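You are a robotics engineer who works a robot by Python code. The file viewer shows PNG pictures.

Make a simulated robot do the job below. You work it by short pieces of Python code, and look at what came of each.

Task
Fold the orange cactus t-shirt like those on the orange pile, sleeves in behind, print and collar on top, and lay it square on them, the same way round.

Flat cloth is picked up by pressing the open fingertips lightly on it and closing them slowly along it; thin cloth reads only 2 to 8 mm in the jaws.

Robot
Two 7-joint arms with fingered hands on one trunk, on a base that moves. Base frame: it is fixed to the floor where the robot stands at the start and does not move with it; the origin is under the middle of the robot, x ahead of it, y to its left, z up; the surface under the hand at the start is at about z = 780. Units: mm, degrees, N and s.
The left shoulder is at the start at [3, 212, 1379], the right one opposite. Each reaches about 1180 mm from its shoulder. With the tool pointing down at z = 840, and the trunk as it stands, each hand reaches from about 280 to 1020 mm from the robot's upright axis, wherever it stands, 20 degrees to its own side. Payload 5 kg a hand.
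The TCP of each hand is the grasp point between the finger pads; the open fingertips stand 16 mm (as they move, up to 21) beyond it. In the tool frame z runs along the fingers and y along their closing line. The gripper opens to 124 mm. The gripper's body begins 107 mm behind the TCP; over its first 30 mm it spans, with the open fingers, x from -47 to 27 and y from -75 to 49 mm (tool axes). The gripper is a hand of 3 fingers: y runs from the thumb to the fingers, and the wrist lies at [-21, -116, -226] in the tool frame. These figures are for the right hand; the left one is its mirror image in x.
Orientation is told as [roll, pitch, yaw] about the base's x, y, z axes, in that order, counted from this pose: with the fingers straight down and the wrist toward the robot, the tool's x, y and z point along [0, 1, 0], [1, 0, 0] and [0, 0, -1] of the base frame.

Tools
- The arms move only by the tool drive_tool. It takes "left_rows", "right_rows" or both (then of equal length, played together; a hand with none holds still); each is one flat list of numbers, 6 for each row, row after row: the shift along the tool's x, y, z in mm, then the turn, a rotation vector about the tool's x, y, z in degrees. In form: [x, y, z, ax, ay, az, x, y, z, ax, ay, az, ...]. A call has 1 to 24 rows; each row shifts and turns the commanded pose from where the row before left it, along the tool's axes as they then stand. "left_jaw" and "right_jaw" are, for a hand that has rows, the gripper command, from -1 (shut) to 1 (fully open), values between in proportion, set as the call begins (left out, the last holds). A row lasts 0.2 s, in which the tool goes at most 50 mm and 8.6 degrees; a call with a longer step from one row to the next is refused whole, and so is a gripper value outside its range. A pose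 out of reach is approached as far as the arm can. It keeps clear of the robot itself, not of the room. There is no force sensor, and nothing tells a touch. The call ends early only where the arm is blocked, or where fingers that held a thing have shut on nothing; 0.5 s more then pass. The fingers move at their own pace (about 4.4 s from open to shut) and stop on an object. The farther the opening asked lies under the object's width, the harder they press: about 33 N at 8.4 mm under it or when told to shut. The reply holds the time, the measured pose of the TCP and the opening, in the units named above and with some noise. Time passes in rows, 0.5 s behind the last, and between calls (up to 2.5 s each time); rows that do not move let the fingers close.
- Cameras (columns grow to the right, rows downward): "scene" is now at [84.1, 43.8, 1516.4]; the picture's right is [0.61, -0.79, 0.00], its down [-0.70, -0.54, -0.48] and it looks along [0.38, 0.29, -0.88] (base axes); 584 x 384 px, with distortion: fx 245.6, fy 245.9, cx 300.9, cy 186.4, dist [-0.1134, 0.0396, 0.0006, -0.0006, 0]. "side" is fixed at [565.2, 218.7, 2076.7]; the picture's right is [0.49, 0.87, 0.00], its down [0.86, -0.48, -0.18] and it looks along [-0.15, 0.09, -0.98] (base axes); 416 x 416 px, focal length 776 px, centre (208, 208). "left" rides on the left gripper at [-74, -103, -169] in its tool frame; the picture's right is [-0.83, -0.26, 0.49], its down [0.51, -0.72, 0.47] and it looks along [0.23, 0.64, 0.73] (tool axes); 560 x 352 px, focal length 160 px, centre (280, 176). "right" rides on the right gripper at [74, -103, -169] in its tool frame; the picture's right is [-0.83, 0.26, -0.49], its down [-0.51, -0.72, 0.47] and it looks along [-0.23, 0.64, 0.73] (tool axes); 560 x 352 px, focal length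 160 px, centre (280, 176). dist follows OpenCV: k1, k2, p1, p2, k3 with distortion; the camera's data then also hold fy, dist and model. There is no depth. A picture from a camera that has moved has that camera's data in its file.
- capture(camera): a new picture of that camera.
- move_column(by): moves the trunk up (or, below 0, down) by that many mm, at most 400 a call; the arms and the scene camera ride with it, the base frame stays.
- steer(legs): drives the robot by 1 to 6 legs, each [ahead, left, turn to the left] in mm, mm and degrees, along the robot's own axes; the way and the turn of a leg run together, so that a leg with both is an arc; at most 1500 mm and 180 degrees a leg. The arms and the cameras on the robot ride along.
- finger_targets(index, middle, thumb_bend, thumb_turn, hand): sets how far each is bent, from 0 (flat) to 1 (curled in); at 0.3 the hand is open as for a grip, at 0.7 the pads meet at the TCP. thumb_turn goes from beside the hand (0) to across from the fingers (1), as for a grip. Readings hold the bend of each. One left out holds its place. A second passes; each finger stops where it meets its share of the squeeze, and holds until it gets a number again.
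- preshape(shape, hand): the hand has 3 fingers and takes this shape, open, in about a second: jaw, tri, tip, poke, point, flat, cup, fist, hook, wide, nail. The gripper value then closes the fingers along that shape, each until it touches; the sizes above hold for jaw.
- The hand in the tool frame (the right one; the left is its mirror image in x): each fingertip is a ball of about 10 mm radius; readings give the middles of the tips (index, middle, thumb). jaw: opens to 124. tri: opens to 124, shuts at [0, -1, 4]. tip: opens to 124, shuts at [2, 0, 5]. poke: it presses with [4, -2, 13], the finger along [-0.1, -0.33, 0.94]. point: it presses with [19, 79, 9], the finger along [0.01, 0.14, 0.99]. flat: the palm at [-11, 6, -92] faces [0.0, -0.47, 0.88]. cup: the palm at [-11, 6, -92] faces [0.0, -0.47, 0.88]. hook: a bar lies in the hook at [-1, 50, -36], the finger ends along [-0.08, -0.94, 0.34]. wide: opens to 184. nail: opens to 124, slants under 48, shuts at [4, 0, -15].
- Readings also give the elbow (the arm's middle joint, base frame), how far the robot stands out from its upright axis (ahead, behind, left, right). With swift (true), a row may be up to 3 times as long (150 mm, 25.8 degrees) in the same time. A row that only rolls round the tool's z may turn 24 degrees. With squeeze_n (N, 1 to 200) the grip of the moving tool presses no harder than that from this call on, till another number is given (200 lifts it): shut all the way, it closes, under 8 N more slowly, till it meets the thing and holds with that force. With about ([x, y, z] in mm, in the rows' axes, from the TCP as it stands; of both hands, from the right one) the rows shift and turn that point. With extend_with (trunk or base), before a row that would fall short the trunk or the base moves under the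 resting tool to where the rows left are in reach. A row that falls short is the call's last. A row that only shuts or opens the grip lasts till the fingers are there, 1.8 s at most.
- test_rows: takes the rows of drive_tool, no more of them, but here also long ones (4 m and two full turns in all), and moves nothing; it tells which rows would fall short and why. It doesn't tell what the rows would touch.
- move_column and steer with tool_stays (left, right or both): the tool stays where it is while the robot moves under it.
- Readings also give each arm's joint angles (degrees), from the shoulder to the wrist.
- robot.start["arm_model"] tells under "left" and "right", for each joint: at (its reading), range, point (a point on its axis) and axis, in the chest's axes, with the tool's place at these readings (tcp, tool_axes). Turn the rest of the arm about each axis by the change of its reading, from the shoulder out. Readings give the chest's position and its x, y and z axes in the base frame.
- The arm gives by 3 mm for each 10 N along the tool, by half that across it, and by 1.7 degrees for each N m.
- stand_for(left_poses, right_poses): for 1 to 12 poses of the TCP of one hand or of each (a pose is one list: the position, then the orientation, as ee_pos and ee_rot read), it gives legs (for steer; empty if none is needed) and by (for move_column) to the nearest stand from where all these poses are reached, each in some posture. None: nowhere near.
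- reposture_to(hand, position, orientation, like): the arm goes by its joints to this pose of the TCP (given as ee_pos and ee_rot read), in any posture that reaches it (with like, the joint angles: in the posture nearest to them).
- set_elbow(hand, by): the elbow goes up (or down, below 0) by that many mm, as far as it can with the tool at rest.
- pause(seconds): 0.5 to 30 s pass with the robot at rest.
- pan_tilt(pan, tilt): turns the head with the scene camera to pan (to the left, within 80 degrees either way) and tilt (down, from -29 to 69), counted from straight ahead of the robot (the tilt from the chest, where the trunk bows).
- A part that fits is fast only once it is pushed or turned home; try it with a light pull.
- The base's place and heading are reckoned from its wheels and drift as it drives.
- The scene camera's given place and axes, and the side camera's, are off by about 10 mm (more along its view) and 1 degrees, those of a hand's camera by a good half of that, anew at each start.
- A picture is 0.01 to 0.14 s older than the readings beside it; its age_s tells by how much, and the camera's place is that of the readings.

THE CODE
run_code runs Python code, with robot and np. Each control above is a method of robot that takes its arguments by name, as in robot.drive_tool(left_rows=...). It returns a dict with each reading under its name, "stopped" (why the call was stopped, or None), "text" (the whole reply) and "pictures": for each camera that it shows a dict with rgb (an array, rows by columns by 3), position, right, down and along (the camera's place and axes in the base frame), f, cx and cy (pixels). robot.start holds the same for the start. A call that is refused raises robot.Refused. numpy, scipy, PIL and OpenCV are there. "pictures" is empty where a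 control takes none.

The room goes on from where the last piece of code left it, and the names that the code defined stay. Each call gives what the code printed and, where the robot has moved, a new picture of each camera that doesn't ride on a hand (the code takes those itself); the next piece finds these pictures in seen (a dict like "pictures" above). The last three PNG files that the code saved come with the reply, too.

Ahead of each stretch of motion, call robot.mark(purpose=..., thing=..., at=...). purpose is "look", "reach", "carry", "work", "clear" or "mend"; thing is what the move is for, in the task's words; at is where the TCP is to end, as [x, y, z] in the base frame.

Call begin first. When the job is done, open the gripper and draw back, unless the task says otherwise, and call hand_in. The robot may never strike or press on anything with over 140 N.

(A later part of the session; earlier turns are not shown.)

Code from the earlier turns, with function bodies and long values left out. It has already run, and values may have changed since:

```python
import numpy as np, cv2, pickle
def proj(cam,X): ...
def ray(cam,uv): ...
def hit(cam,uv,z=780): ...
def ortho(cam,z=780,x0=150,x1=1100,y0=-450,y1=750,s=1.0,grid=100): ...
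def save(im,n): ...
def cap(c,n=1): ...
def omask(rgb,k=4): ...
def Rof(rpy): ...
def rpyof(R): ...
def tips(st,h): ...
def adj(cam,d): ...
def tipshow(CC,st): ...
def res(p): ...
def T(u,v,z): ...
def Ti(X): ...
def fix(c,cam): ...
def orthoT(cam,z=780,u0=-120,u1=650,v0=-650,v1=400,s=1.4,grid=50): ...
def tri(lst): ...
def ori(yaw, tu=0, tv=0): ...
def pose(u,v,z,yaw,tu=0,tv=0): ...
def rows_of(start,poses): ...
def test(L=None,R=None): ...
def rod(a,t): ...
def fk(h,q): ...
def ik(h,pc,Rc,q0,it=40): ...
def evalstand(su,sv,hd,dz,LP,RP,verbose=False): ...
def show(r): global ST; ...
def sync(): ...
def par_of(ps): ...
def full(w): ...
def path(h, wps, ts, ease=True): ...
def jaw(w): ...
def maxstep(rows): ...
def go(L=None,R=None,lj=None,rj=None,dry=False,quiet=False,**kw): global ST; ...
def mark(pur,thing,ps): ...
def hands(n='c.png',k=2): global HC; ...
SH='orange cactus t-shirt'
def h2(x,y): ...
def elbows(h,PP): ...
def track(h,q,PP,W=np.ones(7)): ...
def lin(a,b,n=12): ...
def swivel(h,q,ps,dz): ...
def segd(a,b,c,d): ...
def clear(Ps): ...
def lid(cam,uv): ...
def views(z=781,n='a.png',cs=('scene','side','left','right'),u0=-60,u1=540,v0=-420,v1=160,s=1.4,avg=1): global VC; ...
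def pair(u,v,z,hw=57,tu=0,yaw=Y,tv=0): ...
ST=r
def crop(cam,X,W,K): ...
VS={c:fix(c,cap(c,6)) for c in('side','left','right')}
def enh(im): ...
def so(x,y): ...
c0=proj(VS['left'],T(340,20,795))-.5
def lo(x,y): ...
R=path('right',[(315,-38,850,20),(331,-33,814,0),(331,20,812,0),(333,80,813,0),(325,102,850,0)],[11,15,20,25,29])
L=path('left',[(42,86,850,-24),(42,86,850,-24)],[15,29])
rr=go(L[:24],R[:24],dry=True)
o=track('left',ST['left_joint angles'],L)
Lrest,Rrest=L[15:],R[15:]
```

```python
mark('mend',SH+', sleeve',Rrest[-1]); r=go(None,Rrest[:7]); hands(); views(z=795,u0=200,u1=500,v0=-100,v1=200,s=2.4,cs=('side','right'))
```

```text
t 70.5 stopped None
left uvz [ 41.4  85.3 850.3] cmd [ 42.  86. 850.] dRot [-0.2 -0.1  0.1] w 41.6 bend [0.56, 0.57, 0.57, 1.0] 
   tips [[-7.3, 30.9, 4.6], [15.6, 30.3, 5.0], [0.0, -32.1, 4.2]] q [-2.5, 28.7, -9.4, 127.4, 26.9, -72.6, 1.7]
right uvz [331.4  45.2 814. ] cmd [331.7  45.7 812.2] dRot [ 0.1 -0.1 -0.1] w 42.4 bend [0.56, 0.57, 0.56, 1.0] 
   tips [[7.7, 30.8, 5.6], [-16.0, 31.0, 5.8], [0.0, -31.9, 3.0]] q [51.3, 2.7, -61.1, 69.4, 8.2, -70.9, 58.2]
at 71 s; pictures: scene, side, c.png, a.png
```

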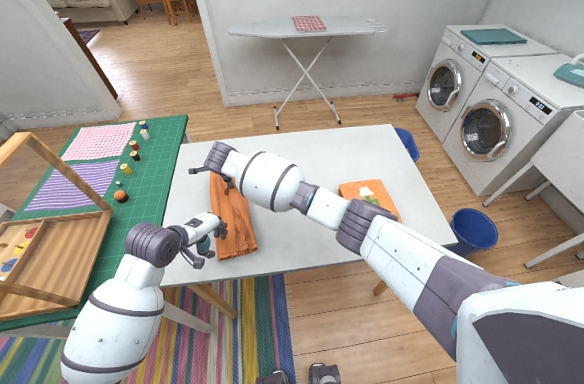

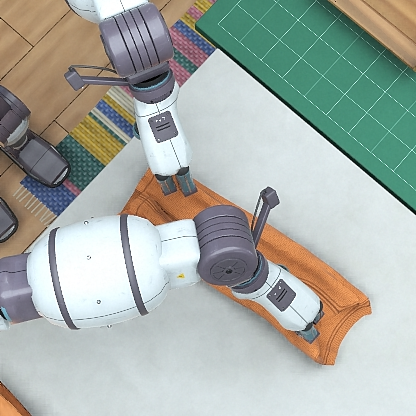

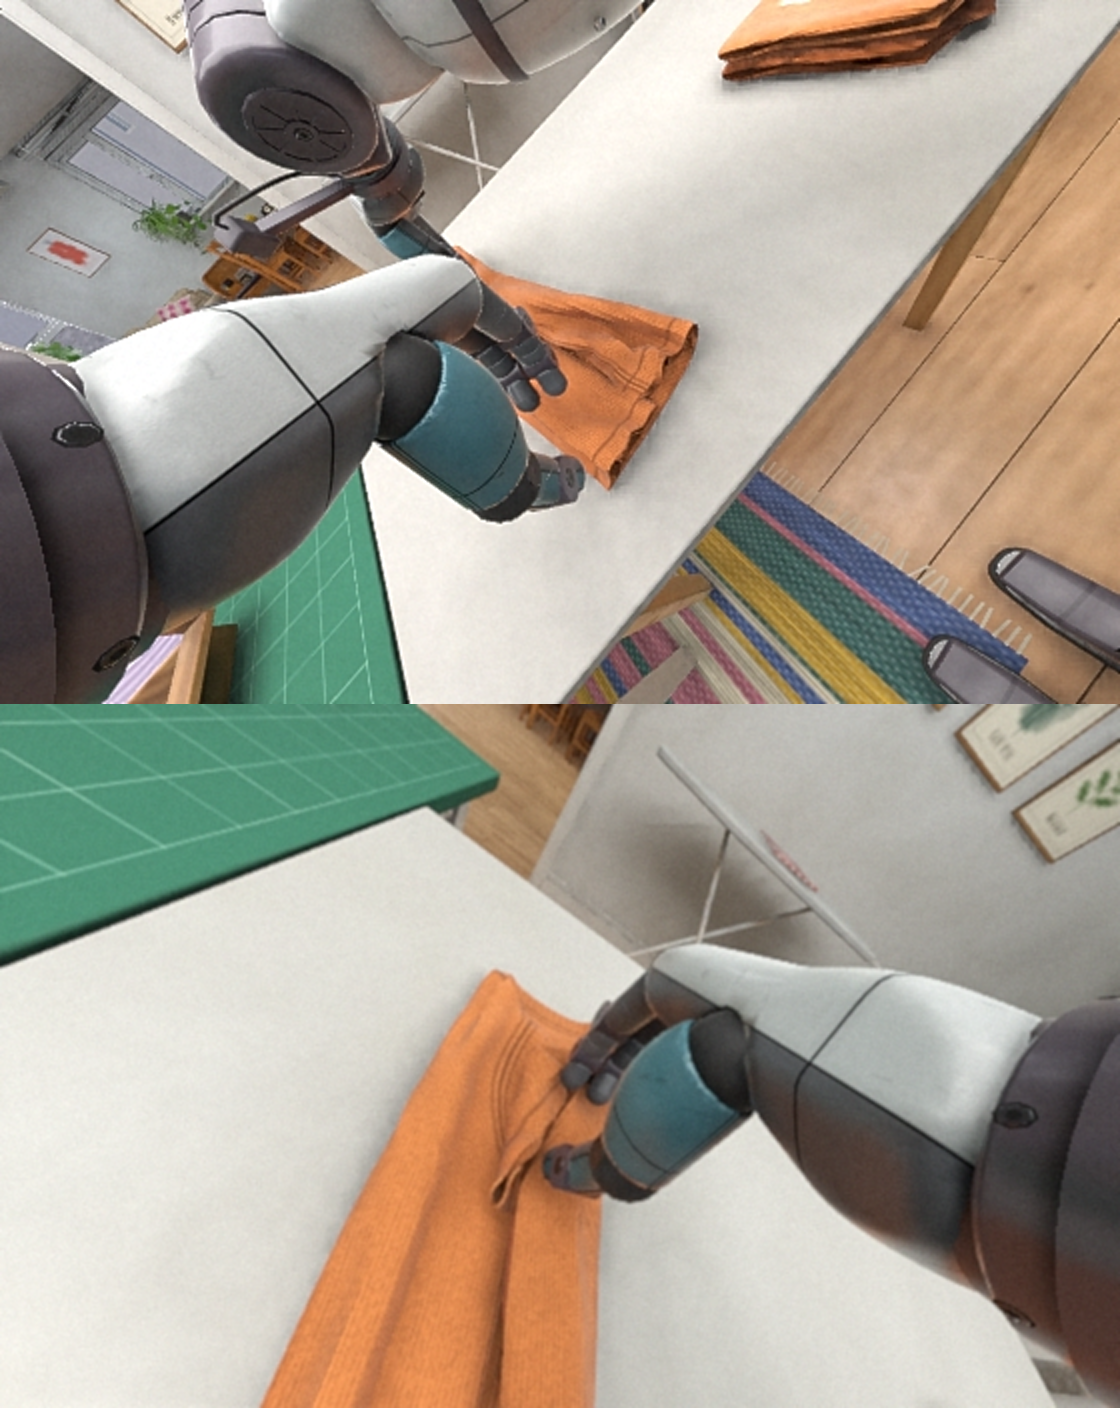

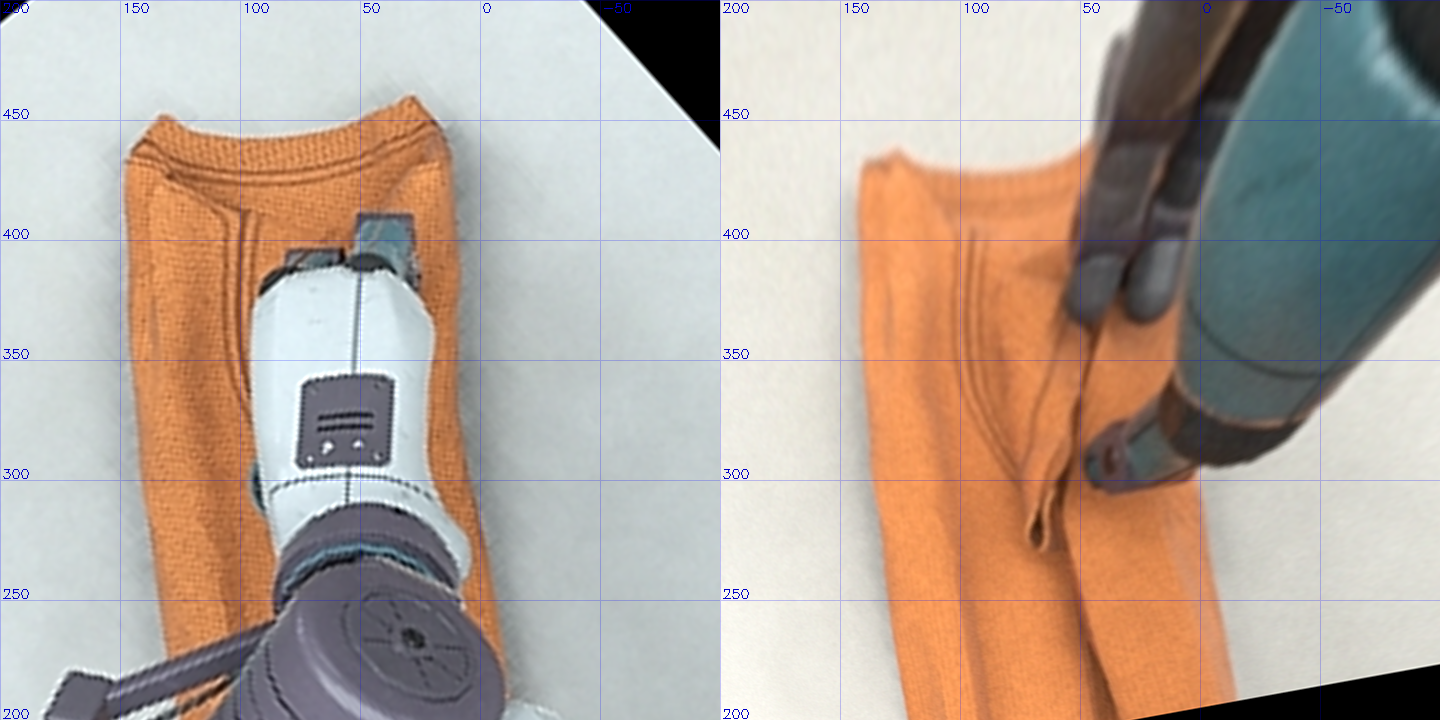

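```python
R=path('right',[(331,-15,812.5,0)],[10])
mark('mend',SH+', right side',R[-1]); r=go(None,R); hands(); views(z=790,u0=-20,u1=500,v0=-100,v1=200,s=2.2,cs=('side','right'))
```

```text
t 73.6 stopped None
left uvz [ 41.4  85.4 850.2] cmd [ 42.  86. 850.] dRot [-0.2 -0.1  0.1] w 41.6 bend [0.56, 0.57, 0.57, 1.0] 
   tips [[-7.3, 30.9, 4.6], [15.6, 30.3, 5.0], [0.0, -32.1, 4.2]] q [-2.5, 28.7, -9.4, 127.4, 26.9, -72.6, 1.7]
right uvz [331.3 -15.5 813.3] cmd [331.  -15.  812.5] dRot [ 0.1 -0.1 -0.2] w 42.4 bend [0.56, 0.57, 0.56, 1.0] 
   tips [[7.7, 30.8, 5.6], [-16.0, 31.0, 5.8], [0.0, -31.9, 3.0]] q [49.4, 8.7, -59.1, 75.3, 9.7, -71.0, 56.0]
at 74 s; pictures: scene, side, c.png, a.png
```

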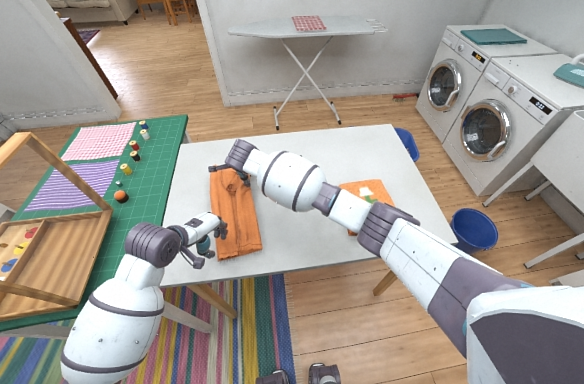

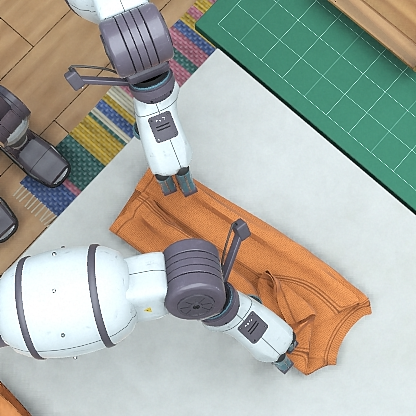

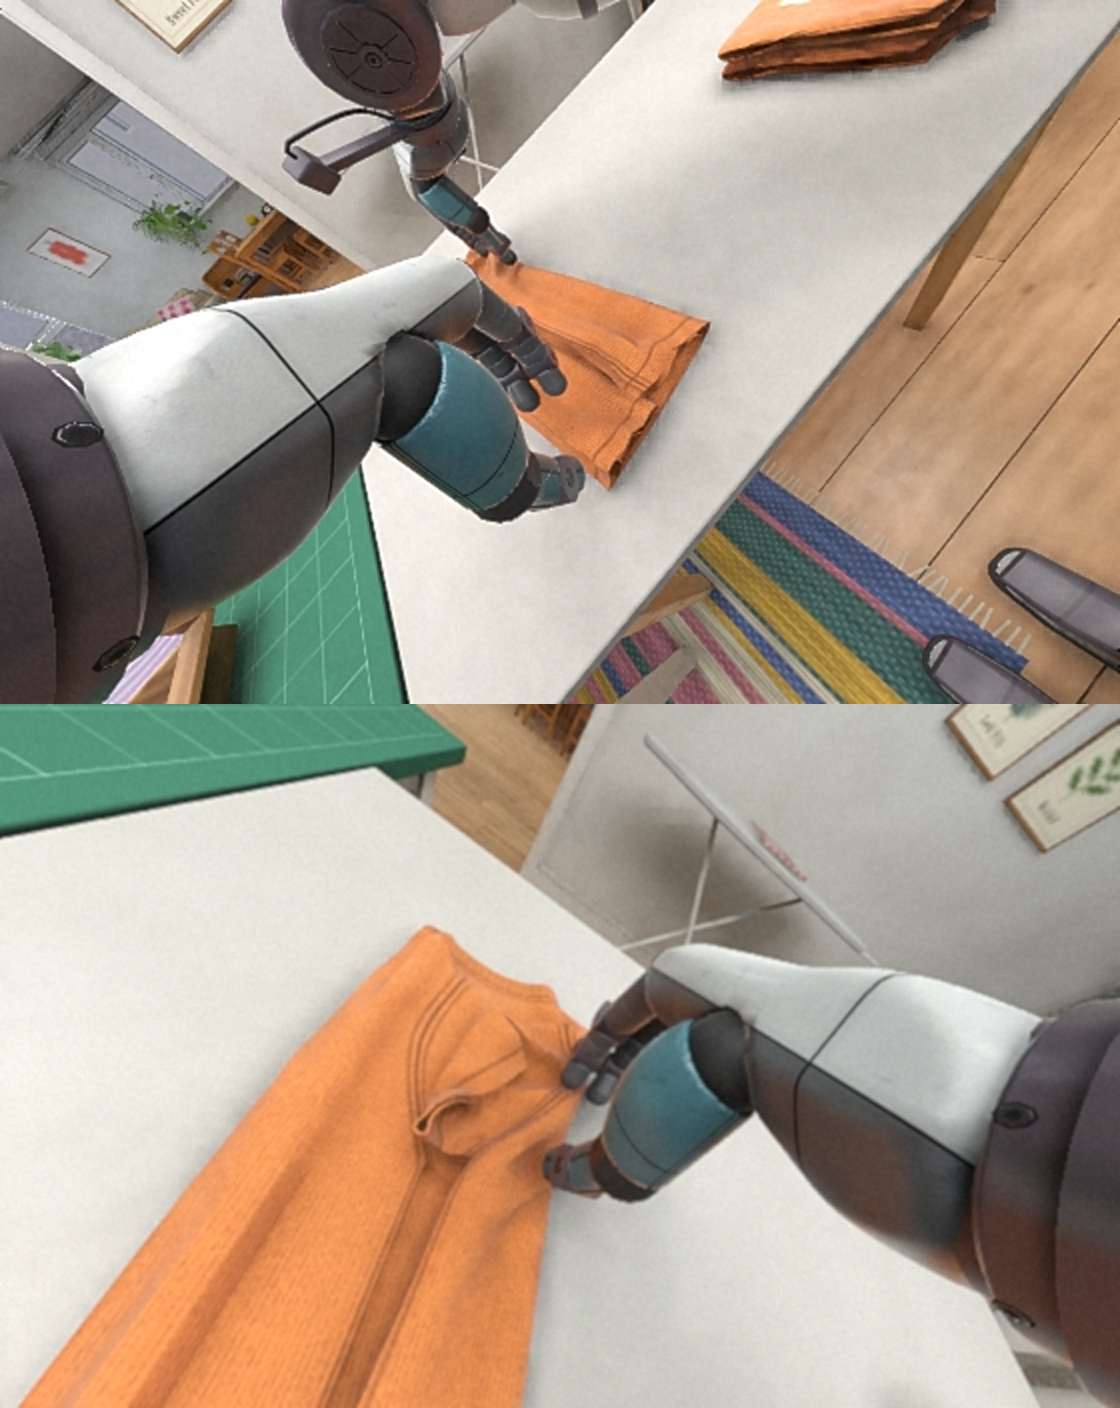

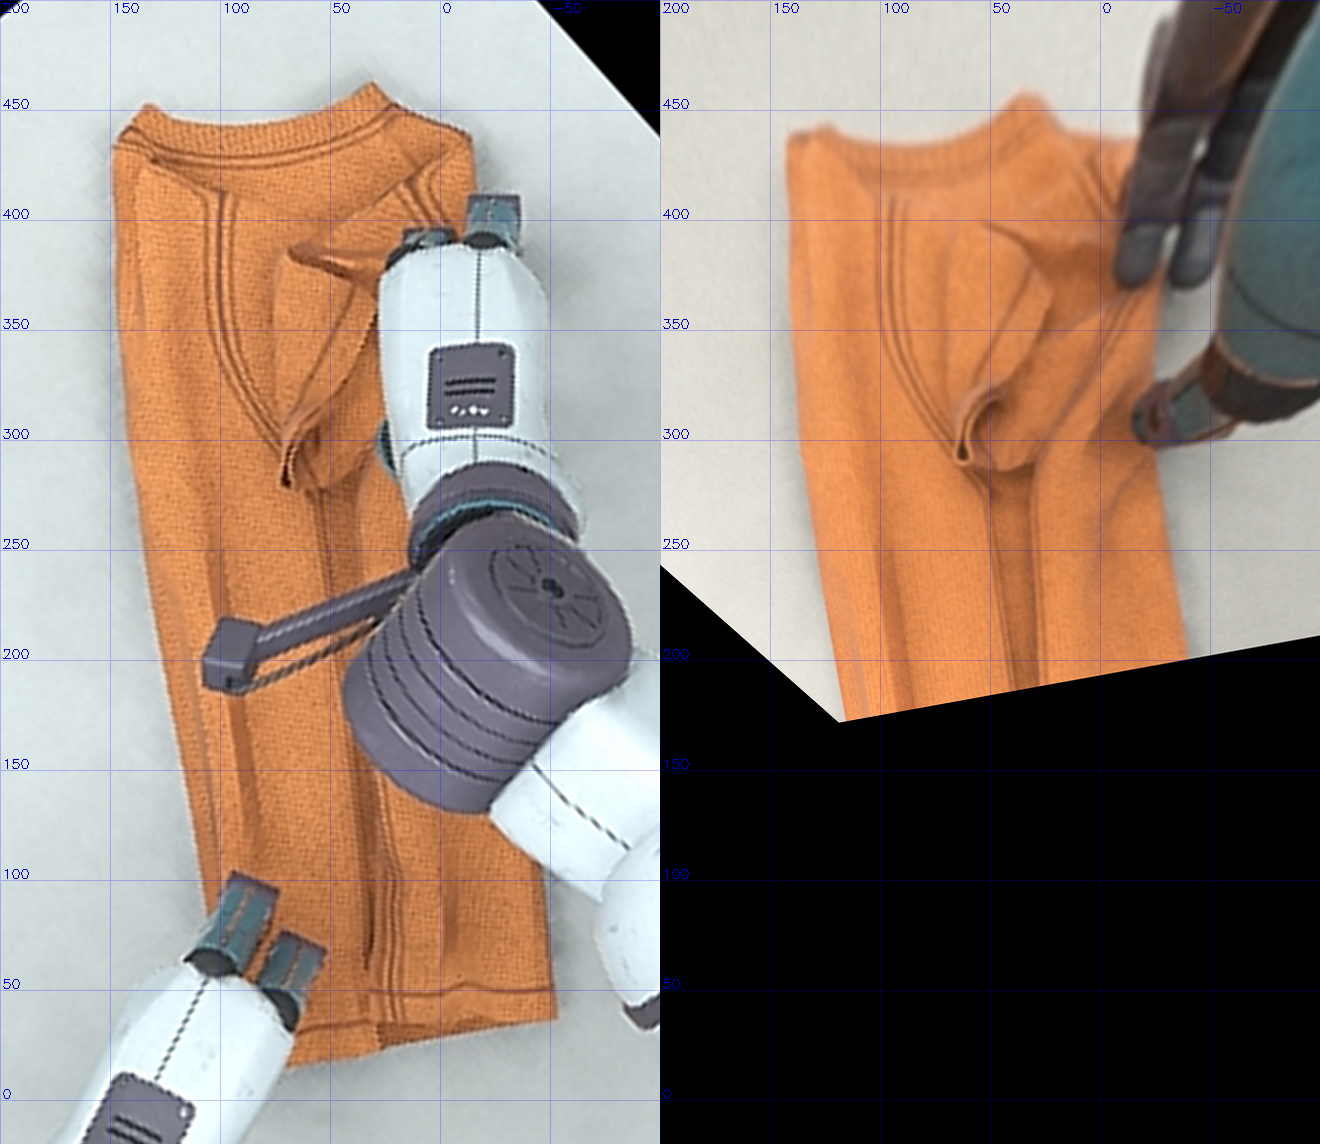

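```python
R=path('right',[(331,-25,813,0),(322,-33,850,2),(190,-36,872,18),(78,-27,838,29),(74,-26,801,29)],[3,7,12,18,24])
L=path('left',[(42,86,850,-24),(54,84,838,-19),(55,82,801,-19)],[10,18,24])
rr=go(L,R,dry=True)
if 'short' not in rr['text']:
    mark('reach',SH+', hem',R[-1]); r=go(L,R); hands(); views(z=790,u0=-60,u1=500,v0=-120,v1=220,s=1.6)
```

```text
{'left_rows': (np.float64(8.6), np.float64(0.9)), 'right_rows': (np.float64(33.4), np.float64(4.0))}
[('every row is in reach', '')]
t 78.7 stopped None
left uvz [ 54.3  82.  802.4] cmd [ 55.  82. 801.] dRot [-0.  -0.1 -0.1] w 41.6 bend [0.56, 0.57, 0.57, 1.0] 
   tips [[-7.3, 30.9, 4.6], [15.6, 30.3, 5.0], [0.0, -32.1, 4.2]] q [-3.1, 25.3, -11.0, 122.0, 20.9, -68.2, 3.7]
right uvz [ 73.6 -25.8 802.8] cmd [ 74. -26. 801.] dRot [ 0.1  0.  -0.1] w 42.4 bend [0.56, 0.57, 0.56, 1.0] 
   tips [[7.7, 30.8, 5.6], [-16.0, 31.0, 5.8], [0.0, -31.9, 3.0]] q [36.8, 26.6, -68.5, 111.7, 12.4, -69.7, 45.2]
at 79 s; pictures: scene, side, c.png, a.png
```

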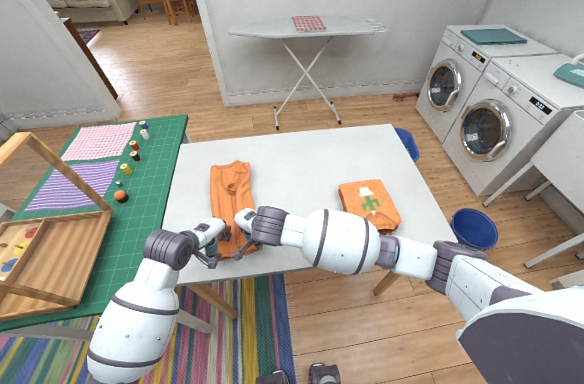

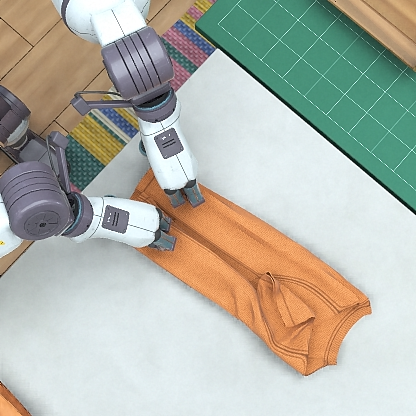

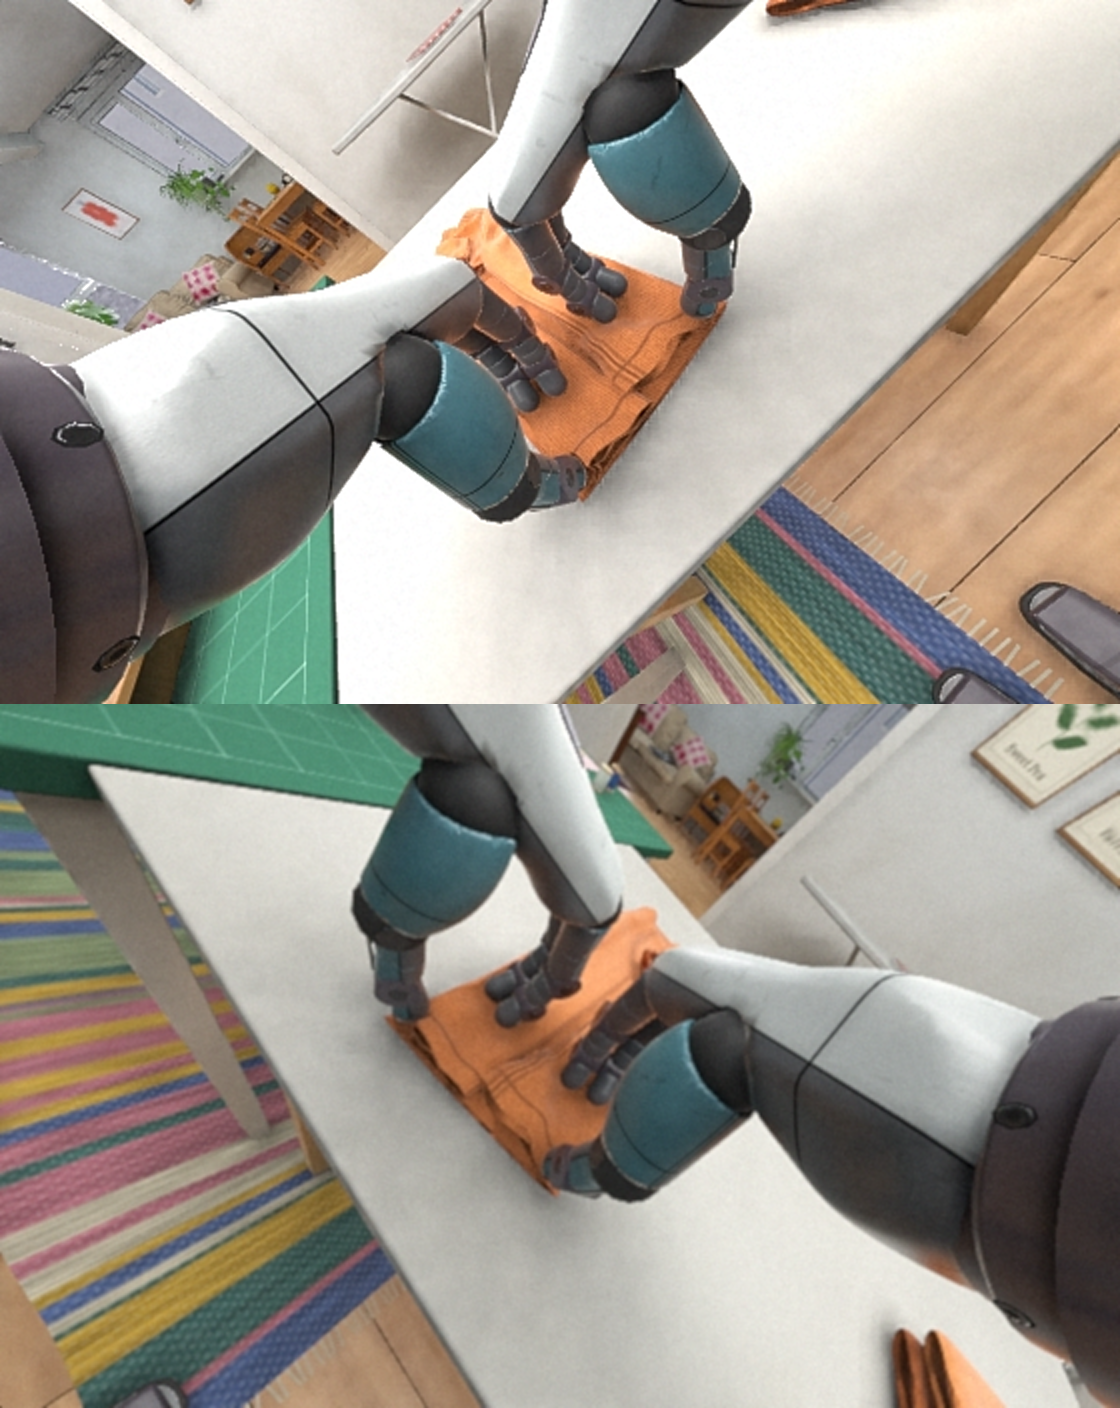

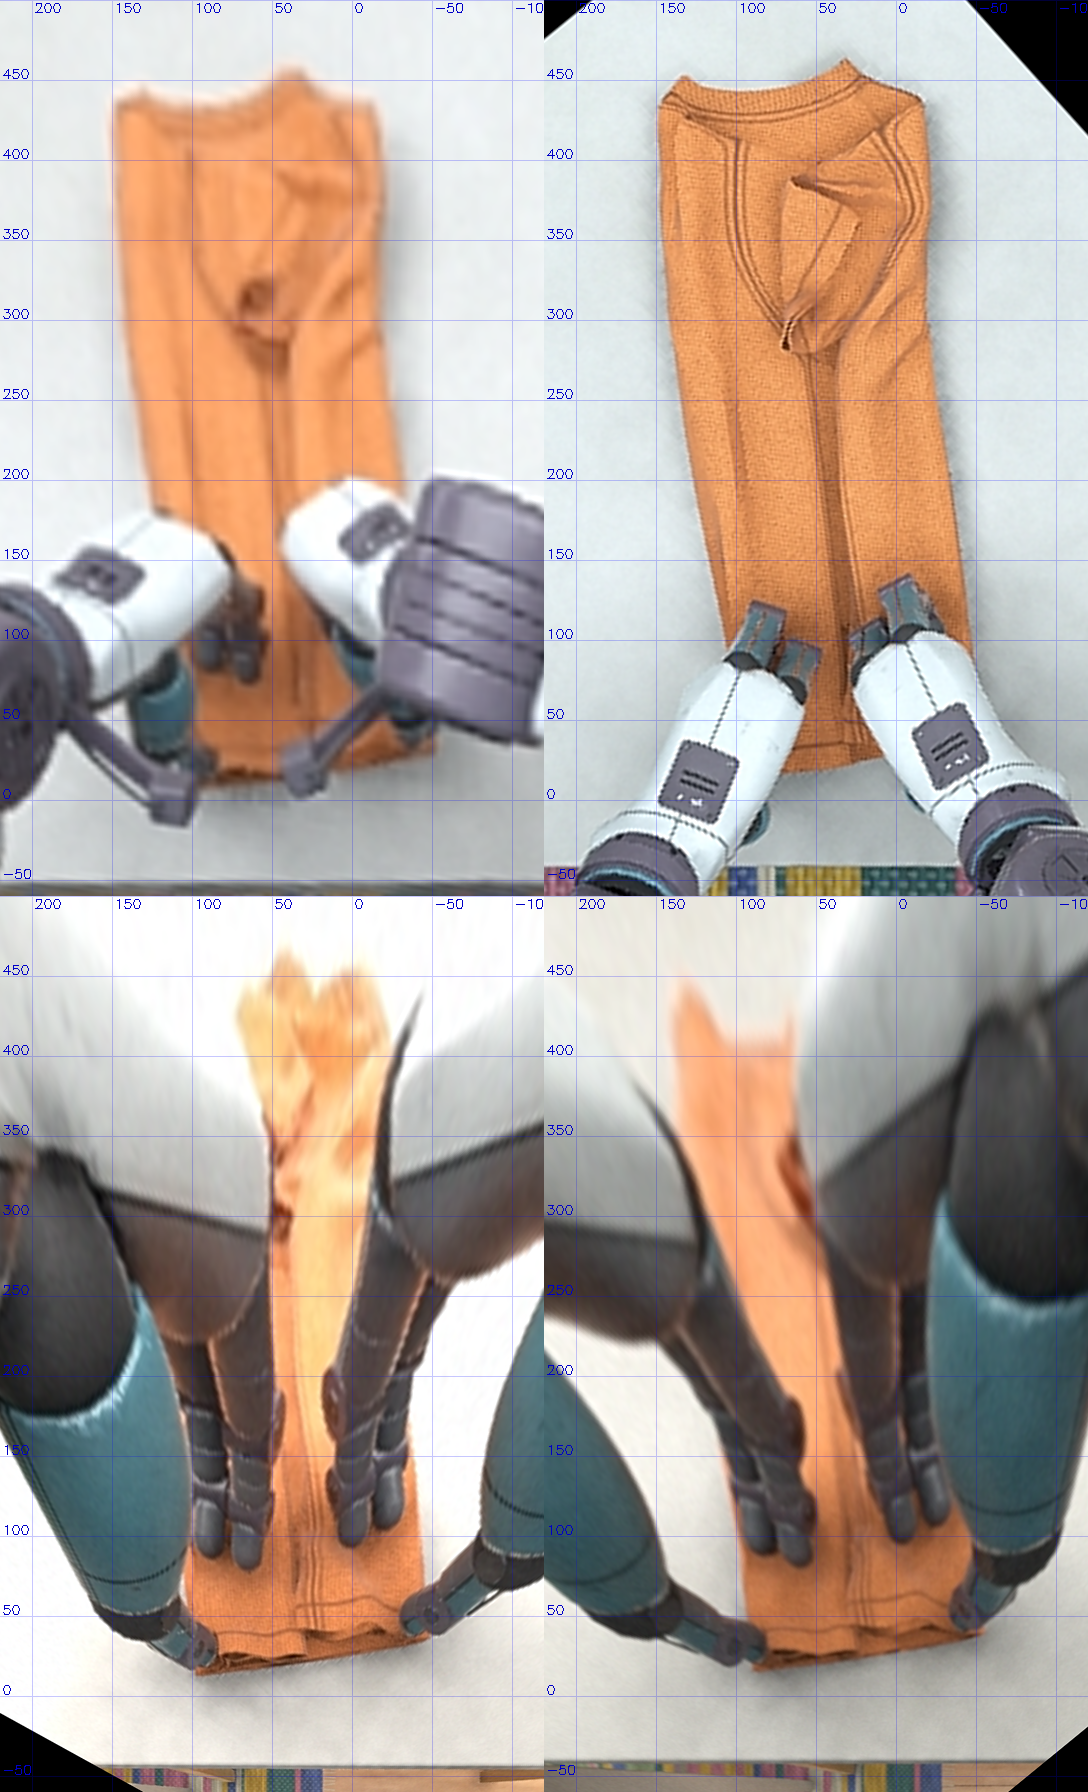

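```python
L=path('left',[(55,82,798.5,-19),(63,82,798.5,-19),(63,82,798.5,-19)],[1,8,10],ease=False); R=path('right',[(74,-26,799,29),(82,-26,799,29),(82,-26,799,29)],[1,8,10],ease=False)
mark('work',SH+', hem',R[-1]); r=go(L,R,0,0); hands(); views(z=790,u0=-60,u1=500,v0=-120,v1=220,s=2,cs=('scene','side'))
```

```text
t 81.2 stopped None
left uvz [ 62.   81.4 800.1] cmd [ 63.   82.  798.5] dRot [ 0.   0.  -0.1] w 0.0 bend [0.69, 0.71, 0.7, 1.0] 
   tips [[-9.2, 4.9, 5.9], [15.6, 3.9, 3.8], [0.7, -12.7, 4.4]] q [-2.0, 25.1, -11.3, 120.9, 21.1, -68.2, 3.5]
right uvz [ 81.2 -26.2 800.7] cmd [ 82. -26. 799.] dRot [ 0.1  0.  -0.1] w 0.0 bend [0.7, 0.71, 0.7, 1.0] 
   tips [[8.8, 4.1, 5.1], [-17.7, 2.2, 4.0], [-0.4, -11.8, 4.0]] q [37.2, 26.4, -68.2, 110.6, 13.0, -69.0, 44.7]
at 81 s; pictures: scene, side, c.png, a.png
```

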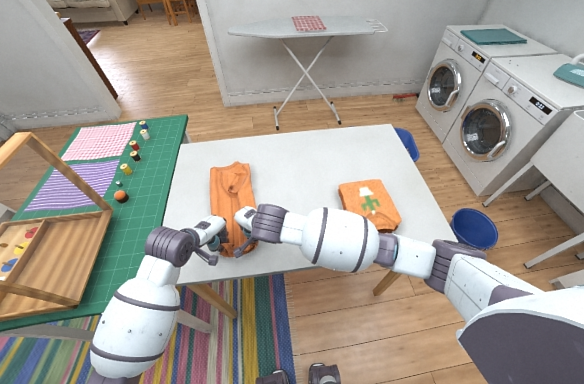

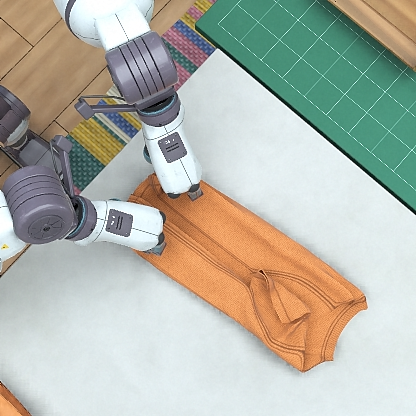

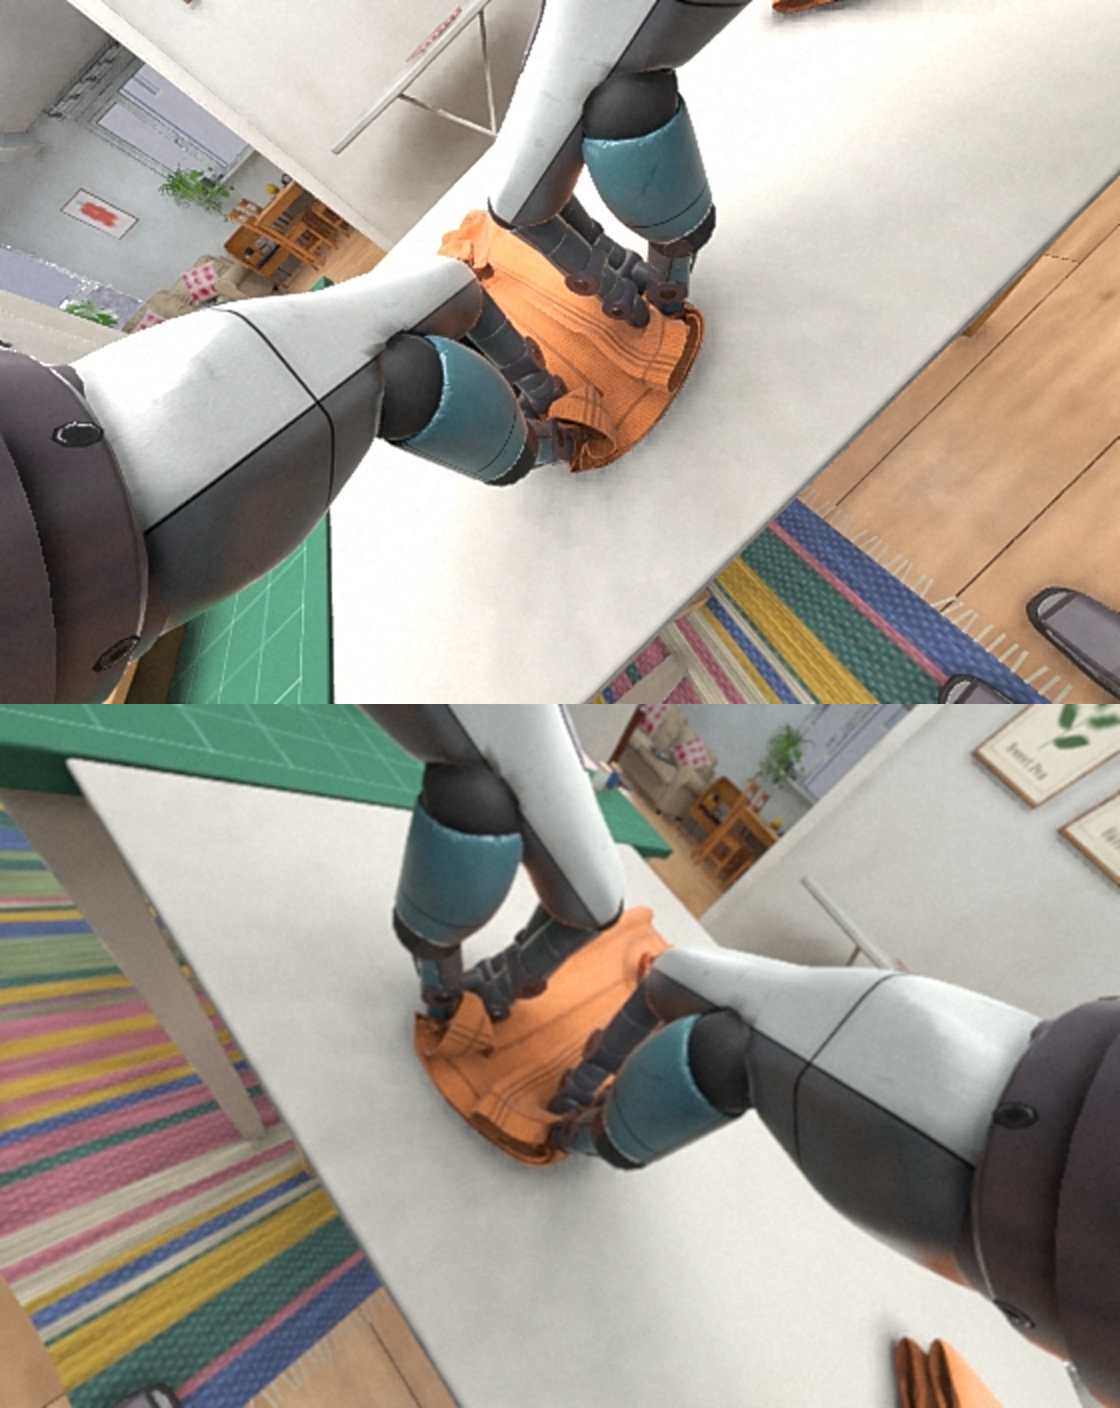

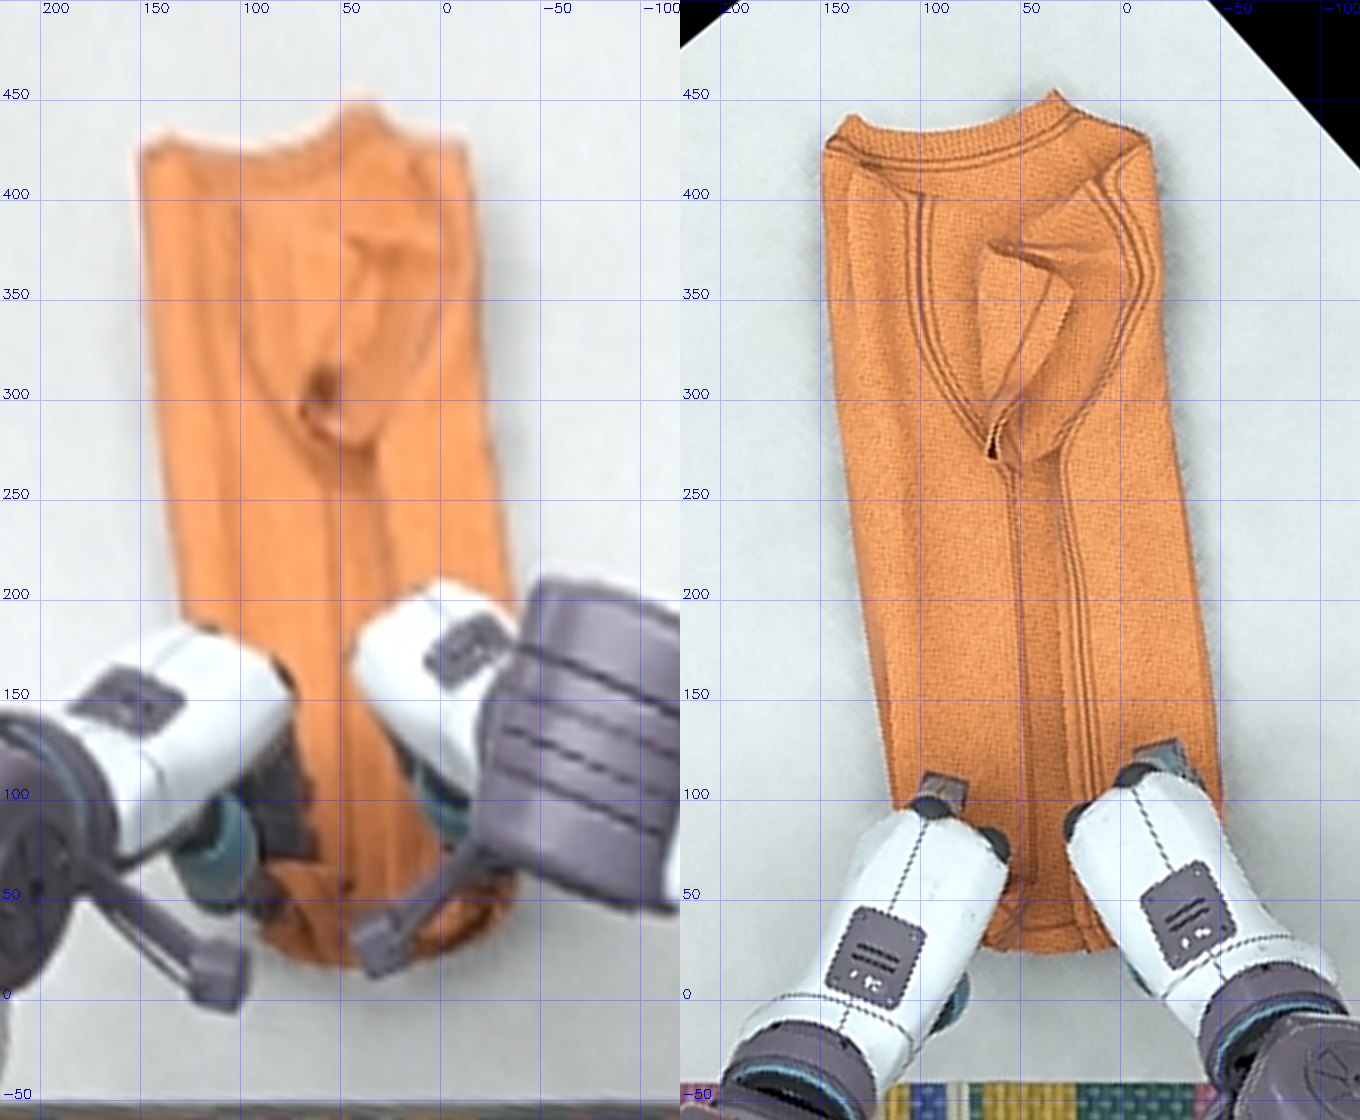

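```python
def two(u,v,z,ang,hw,yaw=24,tu=0):
    a=np.radians(ang); du,dv=-np.sin(a)*hw,np.cos(a)*hw
    return (u+du,v+dv,z,-yaw+ang,tu,0),(u-du,v-dv,z,yaw+ang,tu,0)
W=[two(88,30,832,9,55,tu=0),two(135,37,880,8,55,tu=-4),two(215,48,927,6,55,tu=-12),two(300,56,892,4,55,tu=-22),two(361,61,842,3,55,tu=-28)]
W=[((l[0],l[1],l[2],l[3]-(3 if i<0 else 0))+l[4:],r_) for i,(l,r_) in enumerate(W)]
ts=[4,8,13,18,24]
Lf=path('left',[w[0] for w in W],ts); Rf=path('right',[w[1] for w in W],ts)
rr=go(Lf,Rf,dry=True)
o=track('left',ST['left_joint angles'],Lf); print([round(clear(x[1])) for x in o[::2]],[x[0].round().tolist() for x in o[3::4]],[x[1][3].round().tolist() for x in o[3::4]])
if 'short' not in rr['text']:
    mark('work',SH+', hem',Rf[-1]); r=go(Lf[:10],Rf[:10]); print(Ti(r['left_elbow'])); hands()
```

```text
{'left_rows': (np.float64(20.5), np.float64(2.3)), 'right_rows': (np.float64(19.9), np.float64(2.3))}
[('every row is in reach', '')]
[287, 287, 279, 261, 244, 227, 216, 212, 214, 220, 229, 238] [[1.0, 24.0, -10.0, 123.0, 19.0, -73.0, 7.0], [11.0, 24.0, -10.0, 119.0, 25.0, -84.0, 7.0], [24.0, 23.0, -12.0, 110.0, 31.0, -93.0, 5.0], [36.0, 21.0, -14.0, 92.0, 34.0, -95.0, -0.0], [45.0, 18.0, -17.0, 72.0, 35.0, -92.0, -6.0], [51.0, 15.0, -18.0, 56.0, 35.0, -88.0, -11.0]] [[-427.0, 282.0, 936.0], [-346.0, 286.0, 943.0], [-247.0, 281.0, 968.0], [-166.0, 260.0, 1002.0], [-105.0, 233.0, 1038.0], [-66.0, 211.0, 1069.0]]
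t 84.5 stopped None
left uvz [157.7  95.3 905.4] cmd [158.   95.9 904.2] dRot [-0.  -0.   0.1] w 0.0 bend [0.69, 0.71, 0.7, 1.0] 
   tips [[-9.2, 4.9, 5.9], [15.6, 3.9, 3.8], [0.7, -12.7, 4.4]] q [17.7, 23.7, -10.7, 115.6, 28.0, -88.8, 5.7]
right uvz [171.6 -13.1 905.7] cmd [171.9 -13.2 904.2] dRot [ 0.2 -0.2  0.2] w 0.0 bend [0.7, 0.71, 0.7, 1.0] 
   tips [[8.8, 4.1, 5.1], [-17.7, 2.2, 4.0], [-1.8, -11.1, 4.4]] q [50.1, 22.3, -62.5, 104.1, 34.0, -75.7, 35.9]
[-297.54935583  283.26625385  952.9       ]
at 85 s; pictures: scene, side, c.png
```

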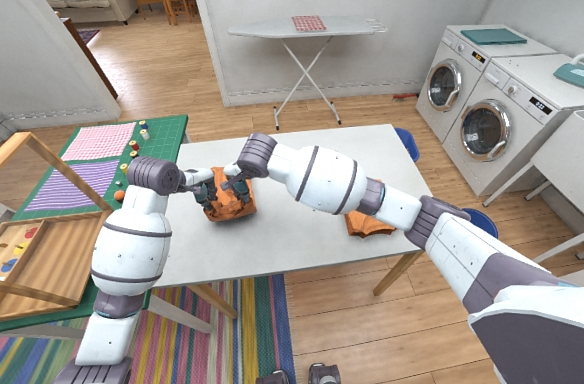

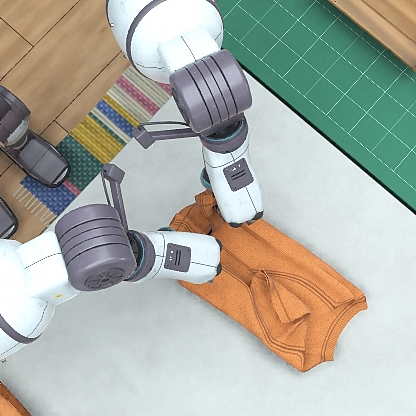

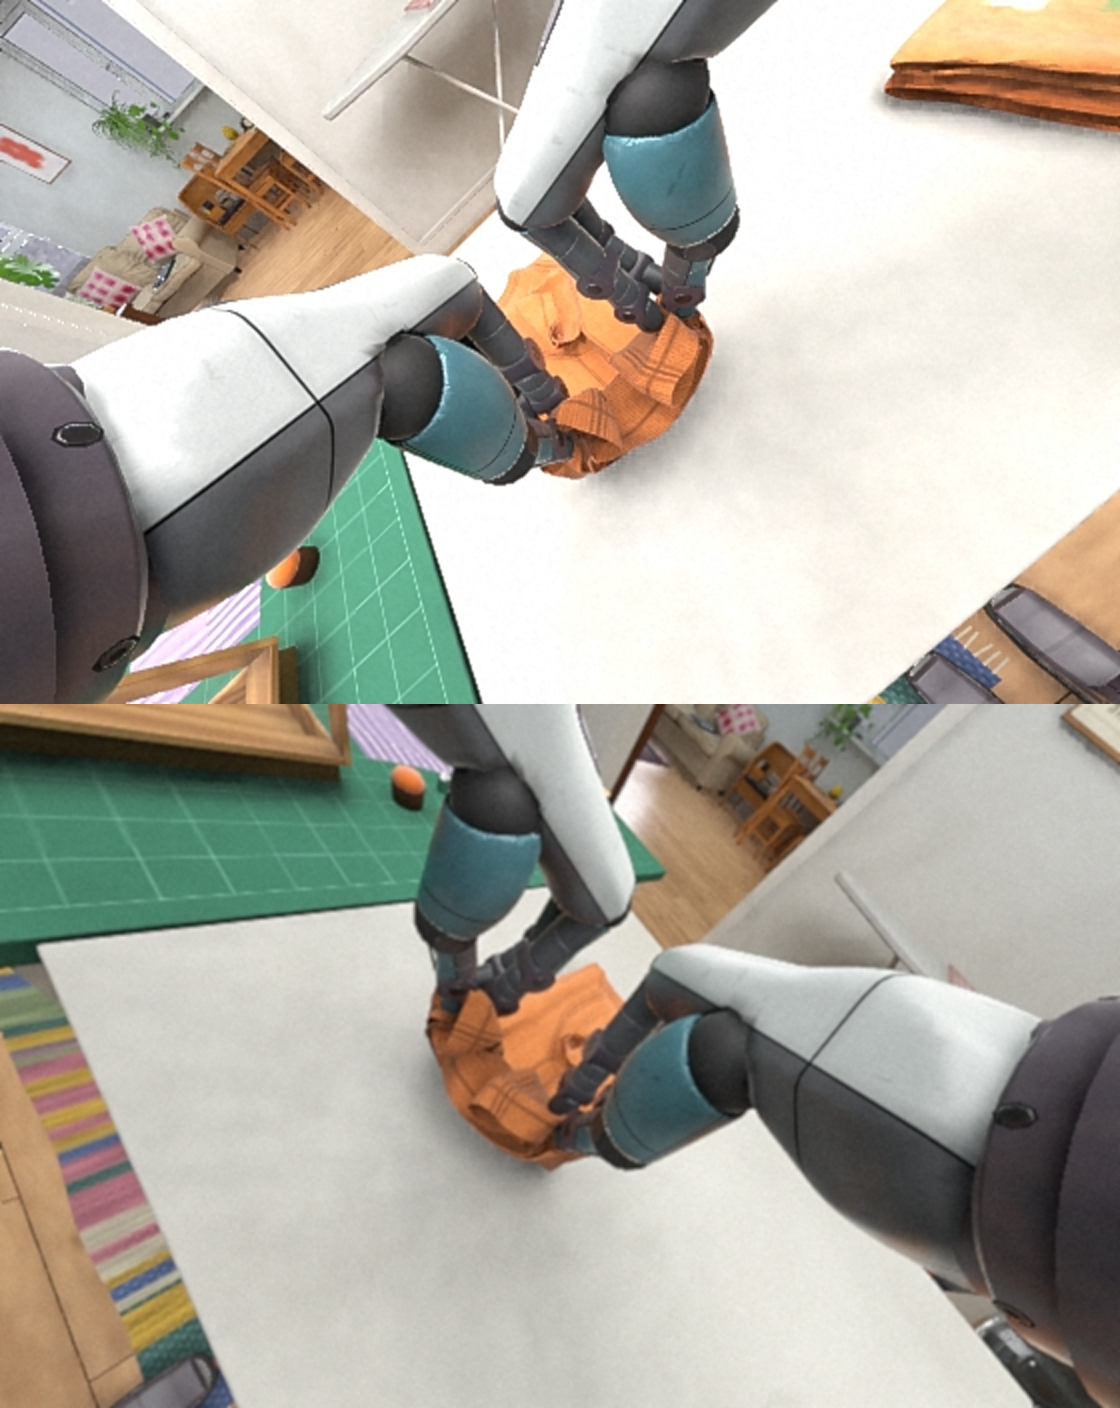

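```python
W=[two(215,48,927,6,59,tu=-12),two(300,56,892,4,63,tu=-22),two(361,61,842,3,63,tu=-28)]
ts=[4,9,15]
Lf=path('left',[w[0] for w in W],ts); Rf=path('right',[w[1] for w in W],ts)
rr=go(Lf,Rf,dry=True)
if 'short' not in rr['text']:
    mark('work',SH+', hem',Rf[-1]); r=go(Lf[:6],Rf[:6],quiet=True); e=Ti(r['left_elbow']); print(e)
    if e[1]<330: r=go(Lf[6:],Rf[6:]); print(Ti(r['left_elbow']))
    hands(); views(z=795,u0=120,u1=500,v0=-120,v1=220,s=2.2)
```

```text
{'left_rows': (np.float64(21.0), np.float64(2.3)), 'right_rows': (np.float64(20.2), np.float64(2.3))}
[('every row is in reach', '')]
[-188.9373667   270.20808337  993.        ]
t 90.1 stopped None
left uvz [357.8 123.6 844.3] cmd [357.7 123.9 842. ] dRot [-0.1 -0.3  0.2] w 0.0 bend [0.69, 0.71, 0.7, 1.0] 
   tips [[-9.2, 4.9, 5.9], [15.6, 3.9, 3.8], [0.7, -12.7, 4.4]] q [51.0, 15.7, -18.1, 56.5, 35.5, -88.4, -11.4]
right uvz [364.2  -2.6 843.5] cmd [364.3  -1.9 842. ] dRot [-0.1 -0.1 -0.2] w 0.0 bend [0.7, 0.71, 0.7, 1.0] 
   tips [[8.8, 4.1, 5.1], [-17.7, 2.2, 4.0], [-1.8, -11.1, 4.4]] q [65.9, -0.9, -56.1, 39.5, 55.8, -71.7, 8.0]
[ -68.31061273  215.55201118 1070.1       ]
at 90 s; pictures: scene, side, c.png, a.png
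```

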